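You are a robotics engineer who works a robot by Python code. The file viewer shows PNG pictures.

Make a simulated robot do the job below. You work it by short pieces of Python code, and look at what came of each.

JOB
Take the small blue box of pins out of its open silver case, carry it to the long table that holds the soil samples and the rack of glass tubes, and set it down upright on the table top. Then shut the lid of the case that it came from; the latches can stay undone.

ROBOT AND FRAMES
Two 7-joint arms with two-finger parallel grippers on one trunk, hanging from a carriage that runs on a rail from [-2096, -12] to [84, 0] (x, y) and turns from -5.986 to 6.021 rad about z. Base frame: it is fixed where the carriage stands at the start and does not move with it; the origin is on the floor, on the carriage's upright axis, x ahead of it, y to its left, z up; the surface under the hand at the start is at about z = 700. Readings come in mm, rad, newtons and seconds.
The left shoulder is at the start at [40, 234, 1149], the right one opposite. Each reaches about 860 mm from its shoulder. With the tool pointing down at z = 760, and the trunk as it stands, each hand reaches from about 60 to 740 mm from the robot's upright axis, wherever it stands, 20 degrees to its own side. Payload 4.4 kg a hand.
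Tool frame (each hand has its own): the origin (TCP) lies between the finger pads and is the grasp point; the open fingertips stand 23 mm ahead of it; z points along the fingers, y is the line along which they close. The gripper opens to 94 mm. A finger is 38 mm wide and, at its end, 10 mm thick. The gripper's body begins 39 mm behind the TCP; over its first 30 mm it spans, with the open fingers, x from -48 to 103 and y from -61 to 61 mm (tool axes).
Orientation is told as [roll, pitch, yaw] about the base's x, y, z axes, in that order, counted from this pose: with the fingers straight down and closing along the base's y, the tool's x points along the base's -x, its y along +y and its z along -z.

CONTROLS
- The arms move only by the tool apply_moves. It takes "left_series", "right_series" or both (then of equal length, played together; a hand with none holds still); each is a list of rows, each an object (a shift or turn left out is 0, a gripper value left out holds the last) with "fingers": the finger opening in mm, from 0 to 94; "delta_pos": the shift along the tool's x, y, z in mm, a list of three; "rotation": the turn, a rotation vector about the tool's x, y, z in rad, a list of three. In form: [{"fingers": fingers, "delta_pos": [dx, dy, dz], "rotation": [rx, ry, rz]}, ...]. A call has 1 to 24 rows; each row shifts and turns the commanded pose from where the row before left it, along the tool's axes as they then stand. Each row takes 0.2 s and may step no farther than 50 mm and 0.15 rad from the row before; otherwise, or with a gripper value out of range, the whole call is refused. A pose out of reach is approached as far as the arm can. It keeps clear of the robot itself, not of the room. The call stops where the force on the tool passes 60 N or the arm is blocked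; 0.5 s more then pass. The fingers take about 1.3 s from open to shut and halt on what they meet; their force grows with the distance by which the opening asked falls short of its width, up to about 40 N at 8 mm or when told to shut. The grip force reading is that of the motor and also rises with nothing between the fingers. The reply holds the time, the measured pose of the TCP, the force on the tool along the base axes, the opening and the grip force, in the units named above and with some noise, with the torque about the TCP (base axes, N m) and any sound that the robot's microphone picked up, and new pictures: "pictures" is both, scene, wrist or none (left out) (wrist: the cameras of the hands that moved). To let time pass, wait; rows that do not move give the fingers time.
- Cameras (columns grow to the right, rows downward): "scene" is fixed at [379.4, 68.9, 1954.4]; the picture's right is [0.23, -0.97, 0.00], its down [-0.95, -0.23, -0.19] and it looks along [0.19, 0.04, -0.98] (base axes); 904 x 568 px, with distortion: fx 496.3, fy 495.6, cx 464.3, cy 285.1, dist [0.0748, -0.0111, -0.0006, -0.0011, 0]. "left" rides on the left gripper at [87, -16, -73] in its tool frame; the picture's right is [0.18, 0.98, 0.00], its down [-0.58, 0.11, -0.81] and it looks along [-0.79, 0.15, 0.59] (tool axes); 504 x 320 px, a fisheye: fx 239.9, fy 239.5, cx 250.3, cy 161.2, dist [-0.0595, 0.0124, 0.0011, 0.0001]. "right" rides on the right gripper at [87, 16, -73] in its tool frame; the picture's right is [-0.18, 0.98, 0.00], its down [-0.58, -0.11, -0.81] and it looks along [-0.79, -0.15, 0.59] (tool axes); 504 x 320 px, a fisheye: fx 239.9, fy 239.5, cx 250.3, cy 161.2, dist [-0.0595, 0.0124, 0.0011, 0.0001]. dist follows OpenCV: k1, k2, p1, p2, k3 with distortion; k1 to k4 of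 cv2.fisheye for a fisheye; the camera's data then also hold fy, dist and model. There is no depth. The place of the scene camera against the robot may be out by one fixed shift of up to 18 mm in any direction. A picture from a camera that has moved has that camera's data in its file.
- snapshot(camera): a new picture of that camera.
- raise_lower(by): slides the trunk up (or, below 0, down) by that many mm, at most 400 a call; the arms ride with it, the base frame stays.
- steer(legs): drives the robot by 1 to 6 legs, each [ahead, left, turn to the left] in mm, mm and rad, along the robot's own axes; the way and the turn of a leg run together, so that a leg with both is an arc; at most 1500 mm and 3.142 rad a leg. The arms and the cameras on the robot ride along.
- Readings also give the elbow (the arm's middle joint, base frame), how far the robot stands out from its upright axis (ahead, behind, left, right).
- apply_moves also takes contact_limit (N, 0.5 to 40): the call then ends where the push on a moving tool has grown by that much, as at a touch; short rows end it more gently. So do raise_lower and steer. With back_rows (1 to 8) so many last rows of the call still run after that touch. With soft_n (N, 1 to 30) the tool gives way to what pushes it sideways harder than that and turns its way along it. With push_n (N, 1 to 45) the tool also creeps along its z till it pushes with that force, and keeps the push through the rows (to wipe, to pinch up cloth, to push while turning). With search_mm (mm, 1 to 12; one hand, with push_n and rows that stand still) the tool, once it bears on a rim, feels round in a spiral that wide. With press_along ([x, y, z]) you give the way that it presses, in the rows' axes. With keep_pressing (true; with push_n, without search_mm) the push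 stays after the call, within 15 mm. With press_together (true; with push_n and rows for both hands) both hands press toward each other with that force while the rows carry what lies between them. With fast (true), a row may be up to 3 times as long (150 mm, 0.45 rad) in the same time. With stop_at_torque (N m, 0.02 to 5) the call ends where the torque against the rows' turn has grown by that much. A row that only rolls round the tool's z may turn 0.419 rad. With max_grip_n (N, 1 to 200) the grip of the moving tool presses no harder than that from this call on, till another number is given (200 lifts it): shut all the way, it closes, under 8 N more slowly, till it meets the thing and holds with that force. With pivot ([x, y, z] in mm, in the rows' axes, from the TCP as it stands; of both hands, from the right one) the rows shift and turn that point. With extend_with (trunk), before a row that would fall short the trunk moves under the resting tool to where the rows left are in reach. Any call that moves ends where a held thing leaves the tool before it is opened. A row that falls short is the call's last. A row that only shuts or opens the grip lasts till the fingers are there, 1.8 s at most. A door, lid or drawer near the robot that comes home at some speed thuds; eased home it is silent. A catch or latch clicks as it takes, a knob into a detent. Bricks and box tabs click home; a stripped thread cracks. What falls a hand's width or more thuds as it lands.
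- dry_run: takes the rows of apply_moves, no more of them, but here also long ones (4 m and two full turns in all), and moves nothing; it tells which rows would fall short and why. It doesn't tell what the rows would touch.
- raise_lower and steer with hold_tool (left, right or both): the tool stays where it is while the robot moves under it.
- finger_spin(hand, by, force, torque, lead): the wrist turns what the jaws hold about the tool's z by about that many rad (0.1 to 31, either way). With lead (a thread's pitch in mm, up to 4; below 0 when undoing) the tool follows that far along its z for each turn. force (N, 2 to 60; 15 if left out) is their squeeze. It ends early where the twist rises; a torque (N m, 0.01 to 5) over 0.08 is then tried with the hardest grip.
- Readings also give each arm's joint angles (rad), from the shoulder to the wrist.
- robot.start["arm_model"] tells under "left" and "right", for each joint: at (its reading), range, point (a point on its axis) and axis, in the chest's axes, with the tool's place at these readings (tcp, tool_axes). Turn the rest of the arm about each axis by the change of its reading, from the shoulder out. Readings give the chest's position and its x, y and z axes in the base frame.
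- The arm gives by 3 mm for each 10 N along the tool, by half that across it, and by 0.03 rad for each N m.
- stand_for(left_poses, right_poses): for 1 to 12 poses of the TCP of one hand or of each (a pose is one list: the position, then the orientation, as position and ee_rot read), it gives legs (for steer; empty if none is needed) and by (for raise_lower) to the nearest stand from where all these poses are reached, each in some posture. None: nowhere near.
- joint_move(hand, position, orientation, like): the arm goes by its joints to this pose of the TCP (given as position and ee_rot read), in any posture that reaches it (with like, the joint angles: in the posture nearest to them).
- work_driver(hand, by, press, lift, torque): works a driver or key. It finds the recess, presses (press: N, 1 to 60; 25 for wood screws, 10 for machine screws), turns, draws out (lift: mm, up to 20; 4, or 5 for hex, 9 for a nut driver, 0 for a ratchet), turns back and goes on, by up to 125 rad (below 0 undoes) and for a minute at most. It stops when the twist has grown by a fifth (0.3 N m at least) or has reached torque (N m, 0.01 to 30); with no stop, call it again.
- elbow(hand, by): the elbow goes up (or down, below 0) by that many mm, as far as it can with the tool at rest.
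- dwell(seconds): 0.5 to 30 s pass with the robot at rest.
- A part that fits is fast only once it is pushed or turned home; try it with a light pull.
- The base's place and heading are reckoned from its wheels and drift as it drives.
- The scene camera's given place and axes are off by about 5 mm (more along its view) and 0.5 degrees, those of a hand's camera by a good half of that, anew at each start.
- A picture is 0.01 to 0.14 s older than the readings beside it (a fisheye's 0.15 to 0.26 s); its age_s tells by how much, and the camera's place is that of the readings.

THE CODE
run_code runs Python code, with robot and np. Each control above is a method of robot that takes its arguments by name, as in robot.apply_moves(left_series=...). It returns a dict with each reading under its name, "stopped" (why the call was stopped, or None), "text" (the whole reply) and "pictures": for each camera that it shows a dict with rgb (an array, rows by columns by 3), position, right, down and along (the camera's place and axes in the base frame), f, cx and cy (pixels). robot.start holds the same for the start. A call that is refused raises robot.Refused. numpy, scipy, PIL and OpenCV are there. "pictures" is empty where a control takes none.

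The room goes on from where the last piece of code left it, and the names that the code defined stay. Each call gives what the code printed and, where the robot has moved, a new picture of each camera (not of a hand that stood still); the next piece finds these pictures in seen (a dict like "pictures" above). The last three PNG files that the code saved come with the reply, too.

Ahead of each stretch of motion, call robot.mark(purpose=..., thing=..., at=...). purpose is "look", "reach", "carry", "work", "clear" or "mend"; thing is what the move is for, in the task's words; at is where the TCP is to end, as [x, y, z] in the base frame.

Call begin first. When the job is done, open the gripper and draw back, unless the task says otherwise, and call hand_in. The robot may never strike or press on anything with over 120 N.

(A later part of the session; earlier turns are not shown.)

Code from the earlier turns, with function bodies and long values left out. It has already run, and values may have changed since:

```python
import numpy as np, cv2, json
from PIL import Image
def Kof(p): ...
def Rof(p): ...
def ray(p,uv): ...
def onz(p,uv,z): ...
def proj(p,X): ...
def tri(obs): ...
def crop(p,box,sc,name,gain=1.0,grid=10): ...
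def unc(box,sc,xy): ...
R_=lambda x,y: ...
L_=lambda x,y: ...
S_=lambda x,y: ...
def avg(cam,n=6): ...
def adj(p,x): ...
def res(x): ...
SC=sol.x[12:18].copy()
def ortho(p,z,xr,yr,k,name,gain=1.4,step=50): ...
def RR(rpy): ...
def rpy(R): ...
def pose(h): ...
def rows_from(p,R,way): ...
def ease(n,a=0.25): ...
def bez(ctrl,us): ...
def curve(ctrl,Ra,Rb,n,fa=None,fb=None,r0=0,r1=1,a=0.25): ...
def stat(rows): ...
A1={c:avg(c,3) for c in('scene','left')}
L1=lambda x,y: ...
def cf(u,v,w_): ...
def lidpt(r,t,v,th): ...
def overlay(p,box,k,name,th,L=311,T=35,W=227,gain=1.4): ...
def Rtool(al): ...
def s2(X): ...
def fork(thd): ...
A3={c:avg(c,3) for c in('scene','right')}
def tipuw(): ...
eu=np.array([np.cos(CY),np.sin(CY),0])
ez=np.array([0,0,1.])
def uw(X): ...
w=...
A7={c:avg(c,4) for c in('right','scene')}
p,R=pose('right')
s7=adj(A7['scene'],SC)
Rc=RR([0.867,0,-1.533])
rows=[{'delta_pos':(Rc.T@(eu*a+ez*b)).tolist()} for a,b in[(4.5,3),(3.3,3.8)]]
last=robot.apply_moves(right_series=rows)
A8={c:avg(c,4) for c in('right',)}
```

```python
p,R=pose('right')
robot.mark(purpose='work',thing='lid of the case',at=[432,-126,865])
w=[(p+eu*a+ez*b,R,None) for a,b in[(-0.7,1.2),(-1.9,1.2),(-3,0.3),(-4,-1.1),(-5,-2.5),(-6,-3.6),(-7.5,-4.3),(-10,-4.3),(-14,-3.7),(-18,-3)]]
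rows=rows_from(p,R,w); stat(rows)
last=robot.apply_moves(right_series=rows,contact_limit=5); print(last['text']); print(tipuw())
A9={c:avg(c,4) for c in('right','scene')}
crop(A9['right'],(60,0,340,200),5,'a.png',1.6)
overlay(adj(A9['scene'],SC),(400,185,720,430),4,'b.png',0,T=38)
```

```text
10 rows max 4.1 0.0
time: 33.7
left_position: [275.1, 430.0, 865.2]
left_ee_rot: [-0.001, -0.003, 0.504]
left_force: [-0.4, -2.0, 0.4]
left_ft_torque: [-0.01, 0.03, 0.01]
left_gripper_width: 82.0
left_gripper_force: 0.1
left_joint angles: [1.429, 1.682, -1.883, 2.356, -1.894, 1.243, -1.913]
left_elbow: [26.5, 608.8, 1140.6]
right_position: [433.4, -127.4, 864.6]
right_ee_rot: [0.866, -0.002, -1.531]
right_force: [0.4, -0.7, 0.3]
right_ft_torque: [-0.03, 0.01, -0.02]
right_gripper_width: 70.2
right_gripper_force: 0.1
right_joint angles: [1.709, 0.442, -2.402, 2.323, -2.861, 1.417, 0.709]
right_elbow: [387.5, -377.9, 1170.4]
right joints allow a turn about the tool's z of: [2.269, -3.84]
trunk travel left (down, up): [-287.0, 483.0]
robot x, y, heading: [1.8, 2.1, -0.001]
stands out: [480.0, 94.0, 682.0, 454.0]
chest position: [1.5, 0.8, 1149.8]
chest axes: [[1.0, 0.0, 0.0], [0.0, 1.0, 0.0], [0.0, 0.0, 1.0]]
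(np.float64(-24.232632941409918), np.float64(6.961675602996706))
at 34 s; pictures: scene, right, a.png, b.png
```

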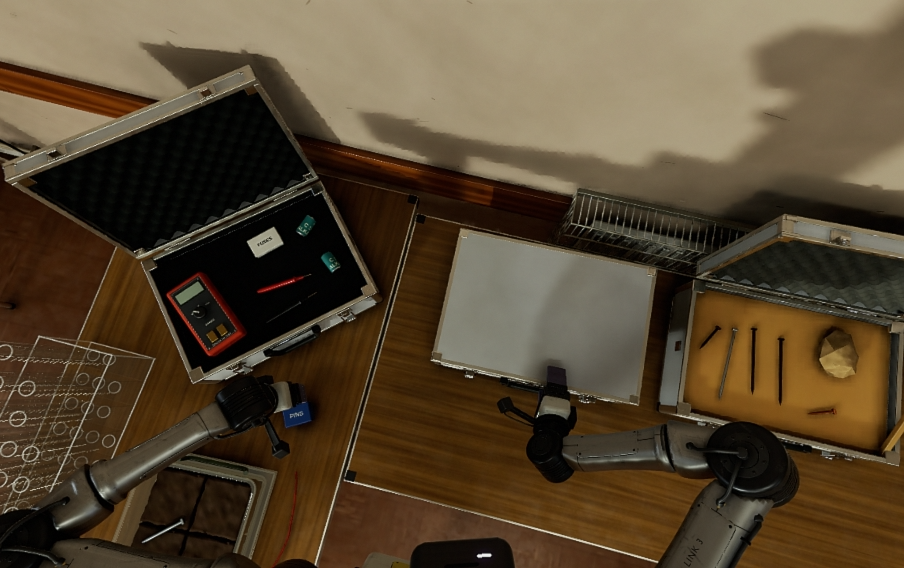

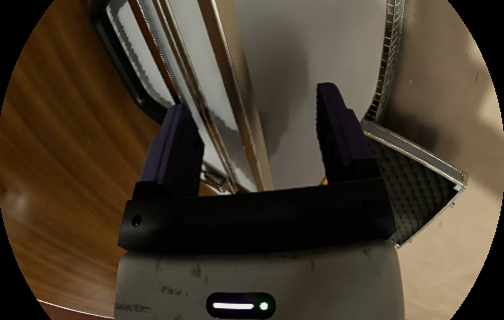

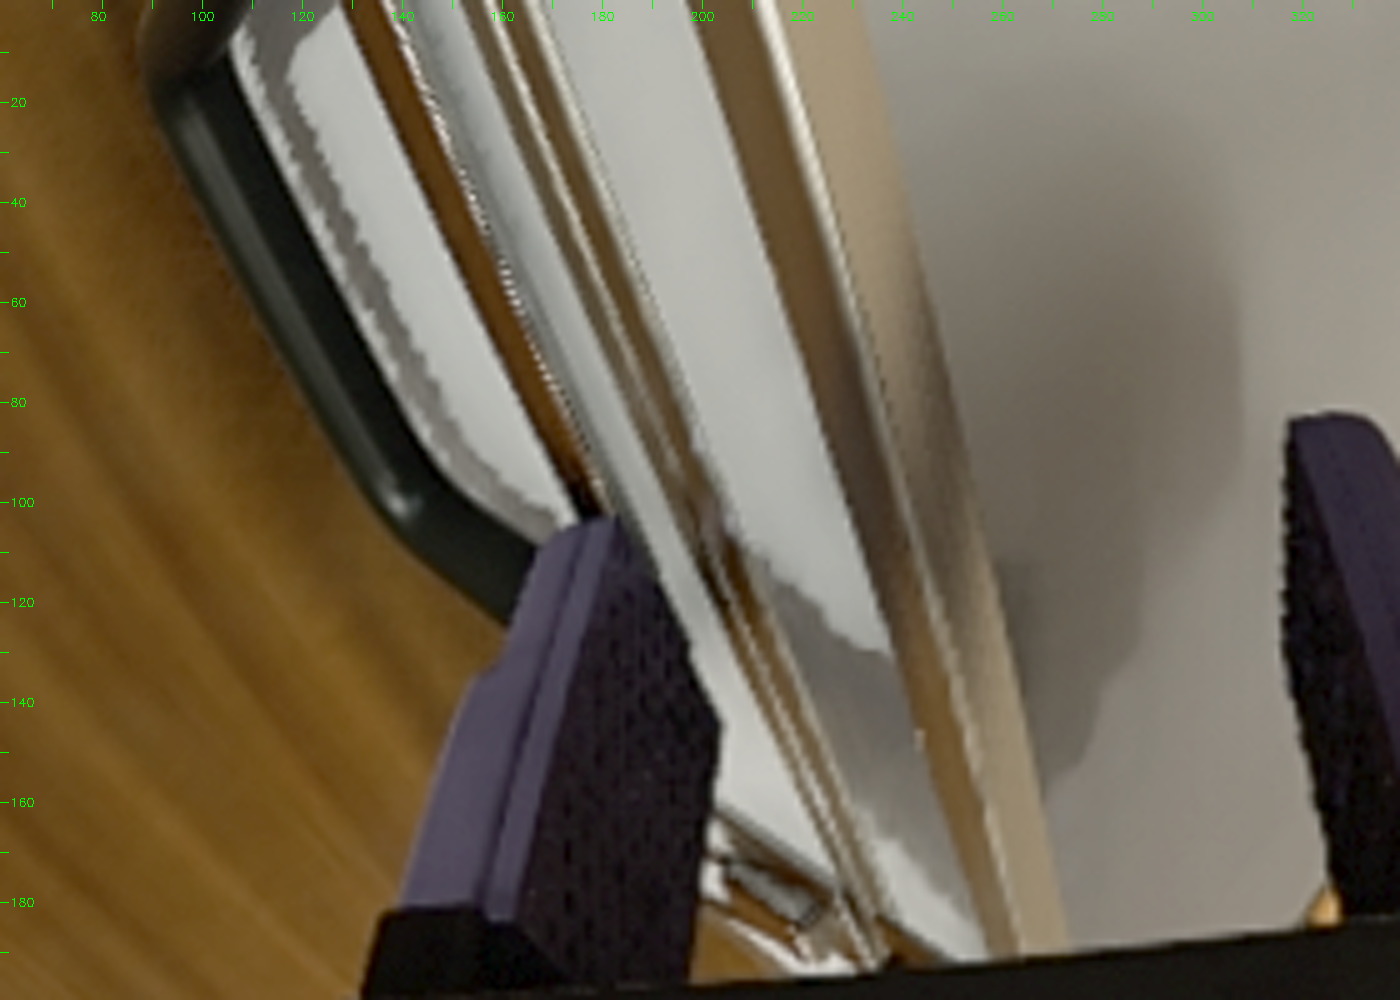

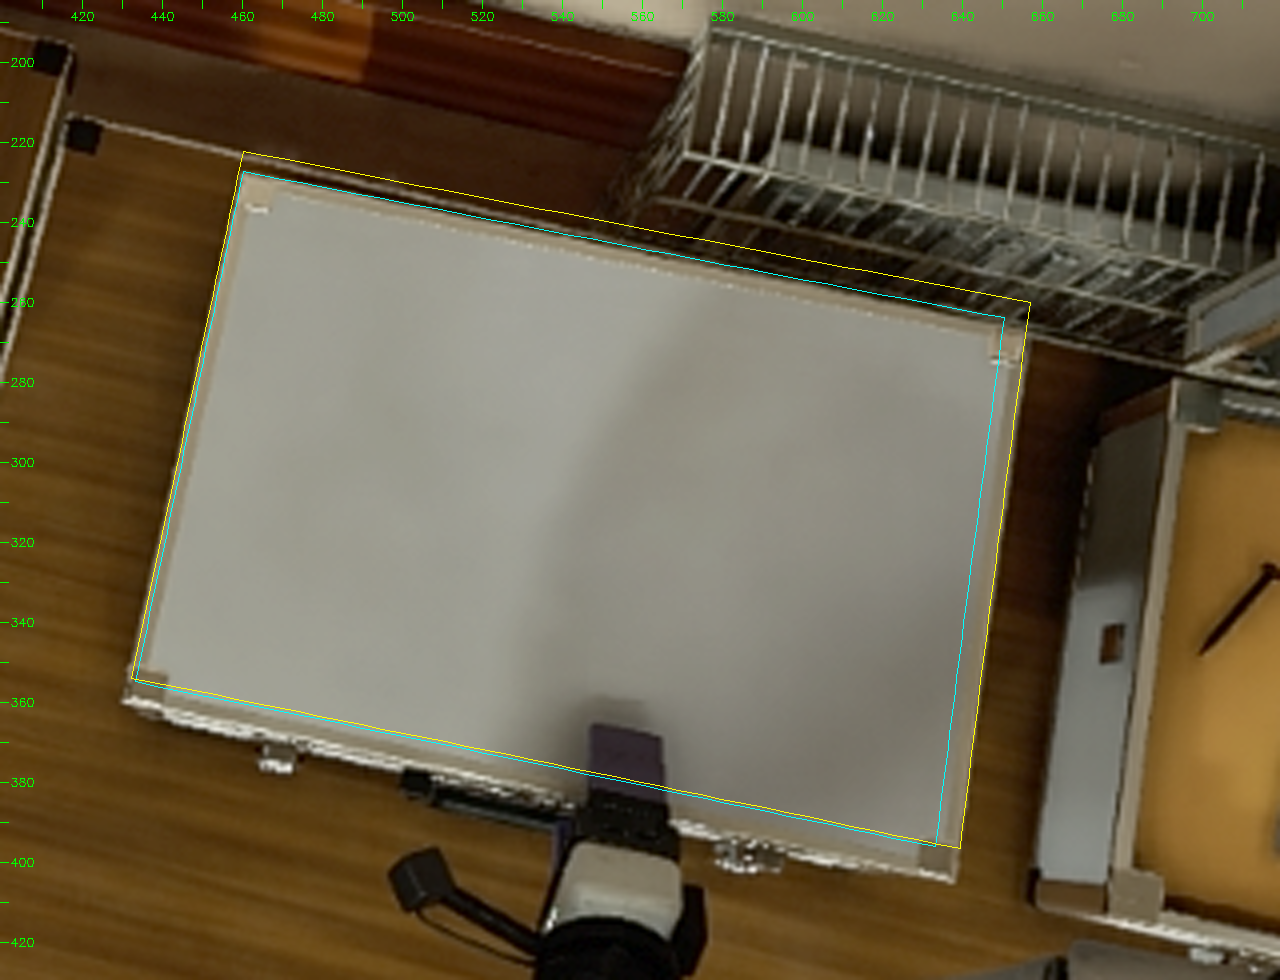

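```python
p,R=pose('right'); E=np.array([398,-100,925.])
w=curve([p,p-R[:,2]*35,E],R,R,5,a=0.4)
rows=rows_from(p,R,w); stat(rows)
d=robot.dry_run(right_series=rows)['text']; print(d)
if 'every row' in d:
    robot.mark(purpose='clear',thing='lid of the case',at=E.tolist())
    last=robot.apply_moves(right_series=rows); print(last['text'])
B={c:avg(c,4) for c in('right','scene','left')}
crop(B['right'],(60,0,400,200),4,'a.png',1.4)
df=np.abs(B['scene']['rgb'].astype(int)-A1['scene']['rgb'].astype(int)).clip(0,85).astype(np.uint8)*3
Image.fromarray(df).resize((1356,852)).save('b.png')
sb=adj(B['scene'],SC); print(onz(sb,(296,415),733))
print([onz(sb,unc((400,185),4,uv),856).round() for uv in[(243,174),(1028,327),(955,878),(124,700)]])
```

```text
5 rows max 25.8 0.0
every row is in reach
time: 35.1
left_position: [275.2, 429.9, 865.5]
left_ee_rot: [-0.001, -0.003, 0.504]
left_force: [-0.7, -0.1, -0.3]
left_ft_torque: [0.03, -0.01, -0.02]
left_gripper_width: 82.0
left_gripper_force: 0.1
left_joint angles: [1.429, 1.682, -1.883, 2.356, -1.895, 1.241, -1.911]
left_elbow: [25.8, 610.5, 1143.8]
right_position: [397.6, -97.8, 927.0]
right_ee_rot: [0.865, -0.003, -1.533]
right_force: [-0.2, 0.0, 0.4]
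right_ft_torque: [-0.01, 0.01, 0.03]
right_gripper_width: 70.2
right_gripper_force: 0.0
right_joint angles: [1.745, 0.417, -2.224, 2.471, -2.686, 1.588, 0.667]
right_elbow: [389.3, -361.6, 1191.2]
right joints allow a turn about the tool's z of: [2.793, -4.014]
trunk travel left (down, up): [-287.0, 483.0]
robot x, y, heading: [1.8, 2.1, -0.001]
stands out: [462.0, 94.0, 682.0, 444.0]
chest position: [-0.3, 0.5, 1150.0]
chest axes: [[1.0, 0.0, 0.0], [0.0, 1.0, 0.0], [0.0, 0.0, 1.0]]
[236.609 423.637 733.   ]
[array([736., 150., 856.]), array([ 753., -301.,  856.]), array([ 445., -312.,  856.]), array([430., 142., 856.])]
at 35 s; pictures: scene, right, a.png, b.png
```

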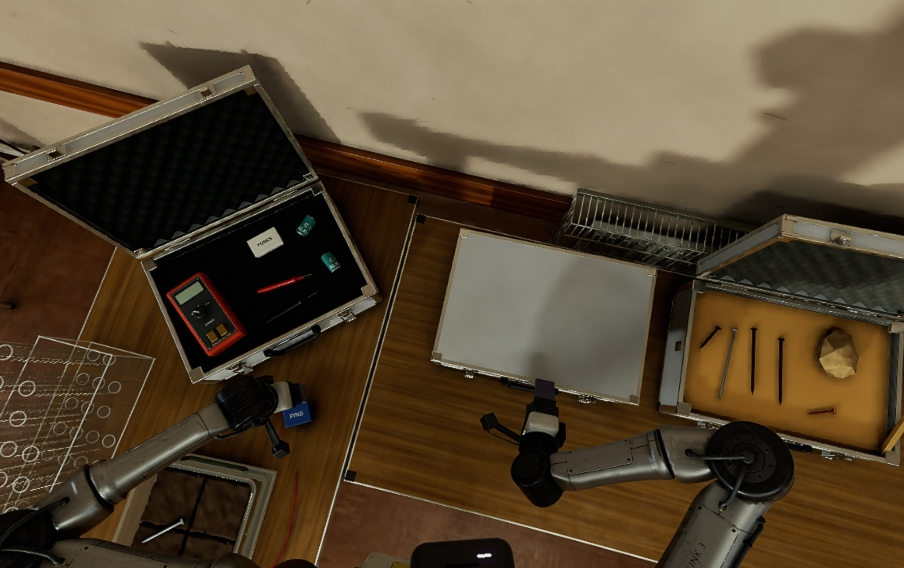

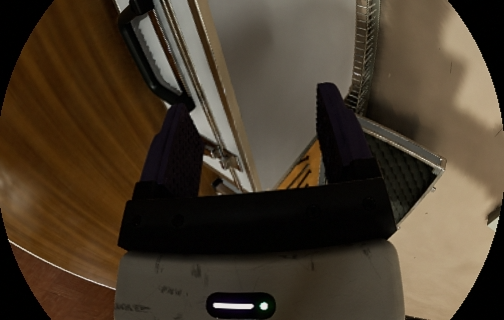

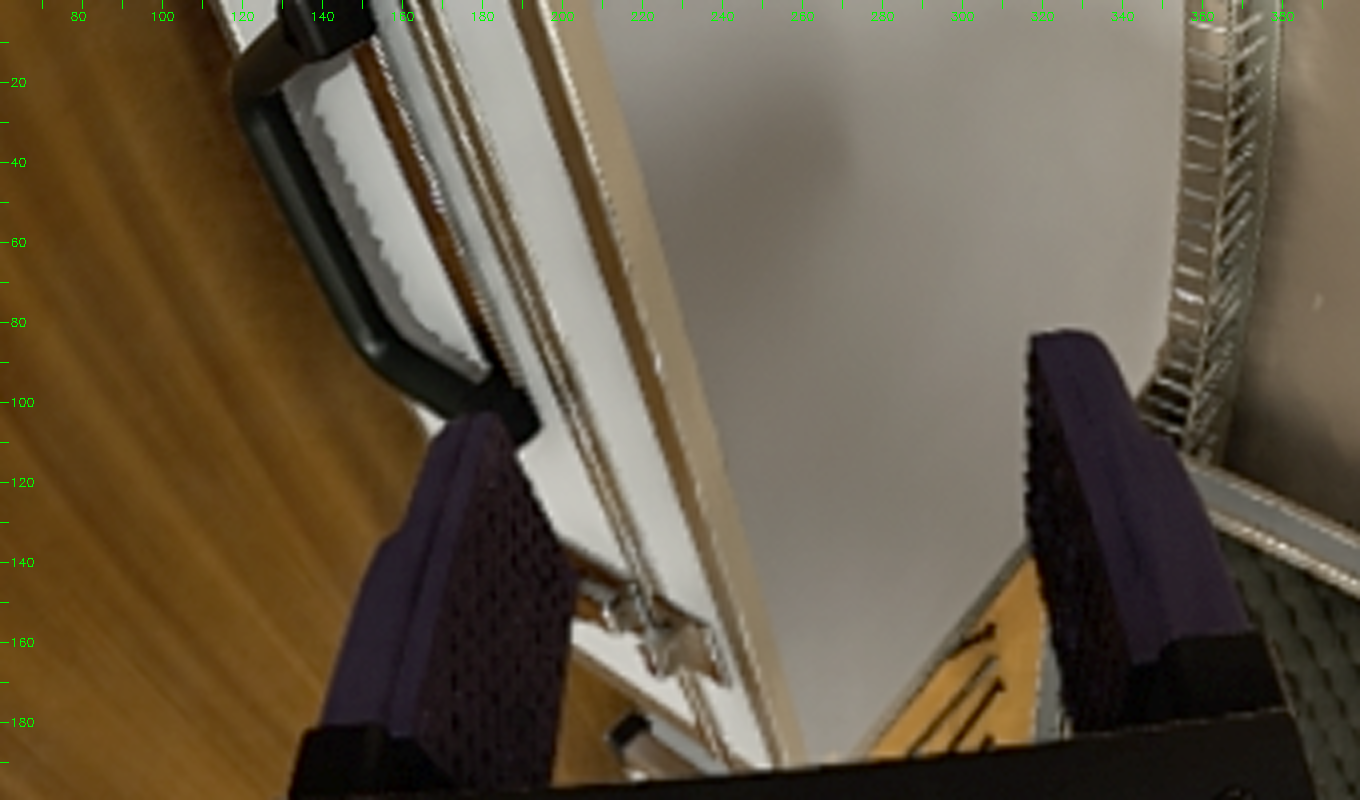

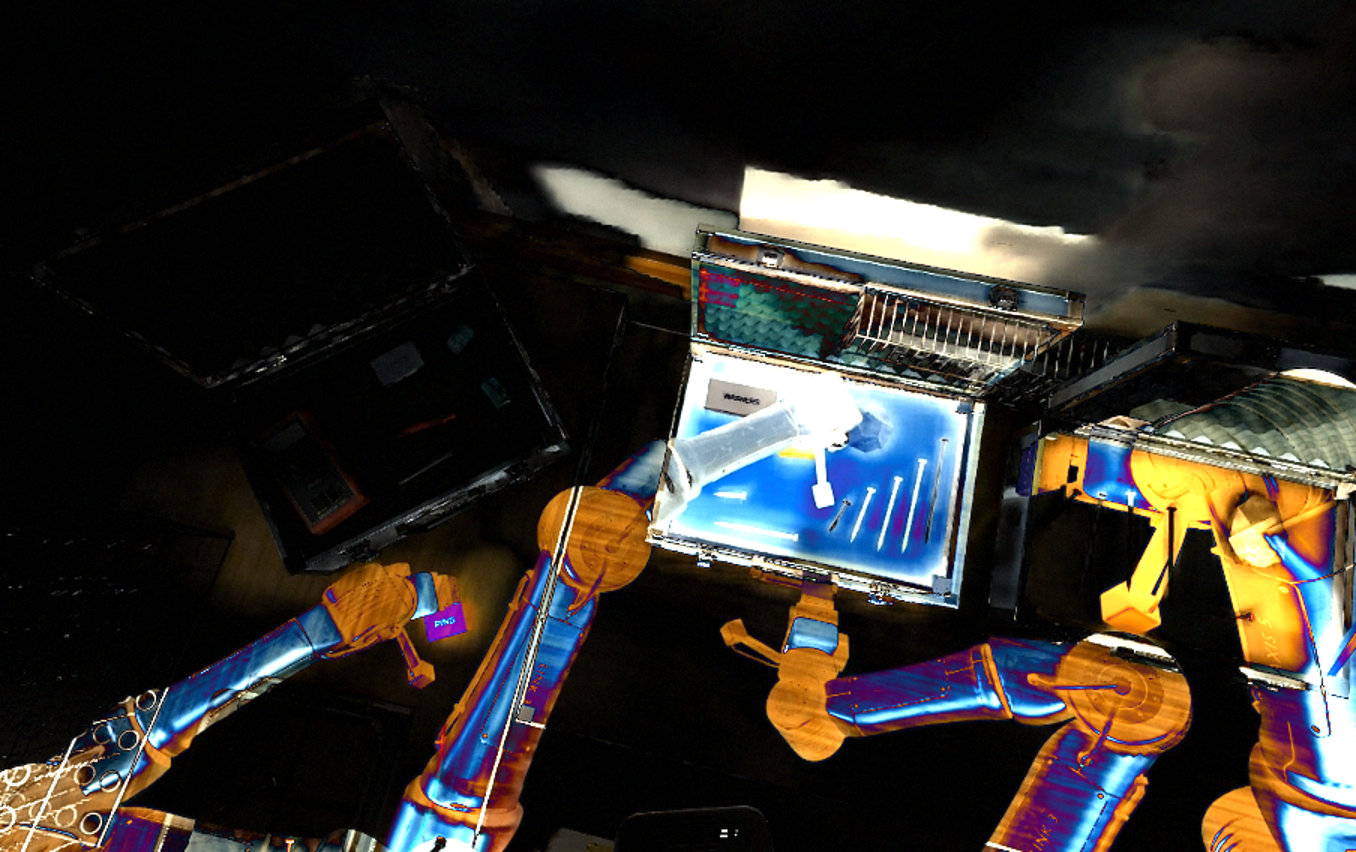

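Request:
hand_in()

```text
Handed in.
```

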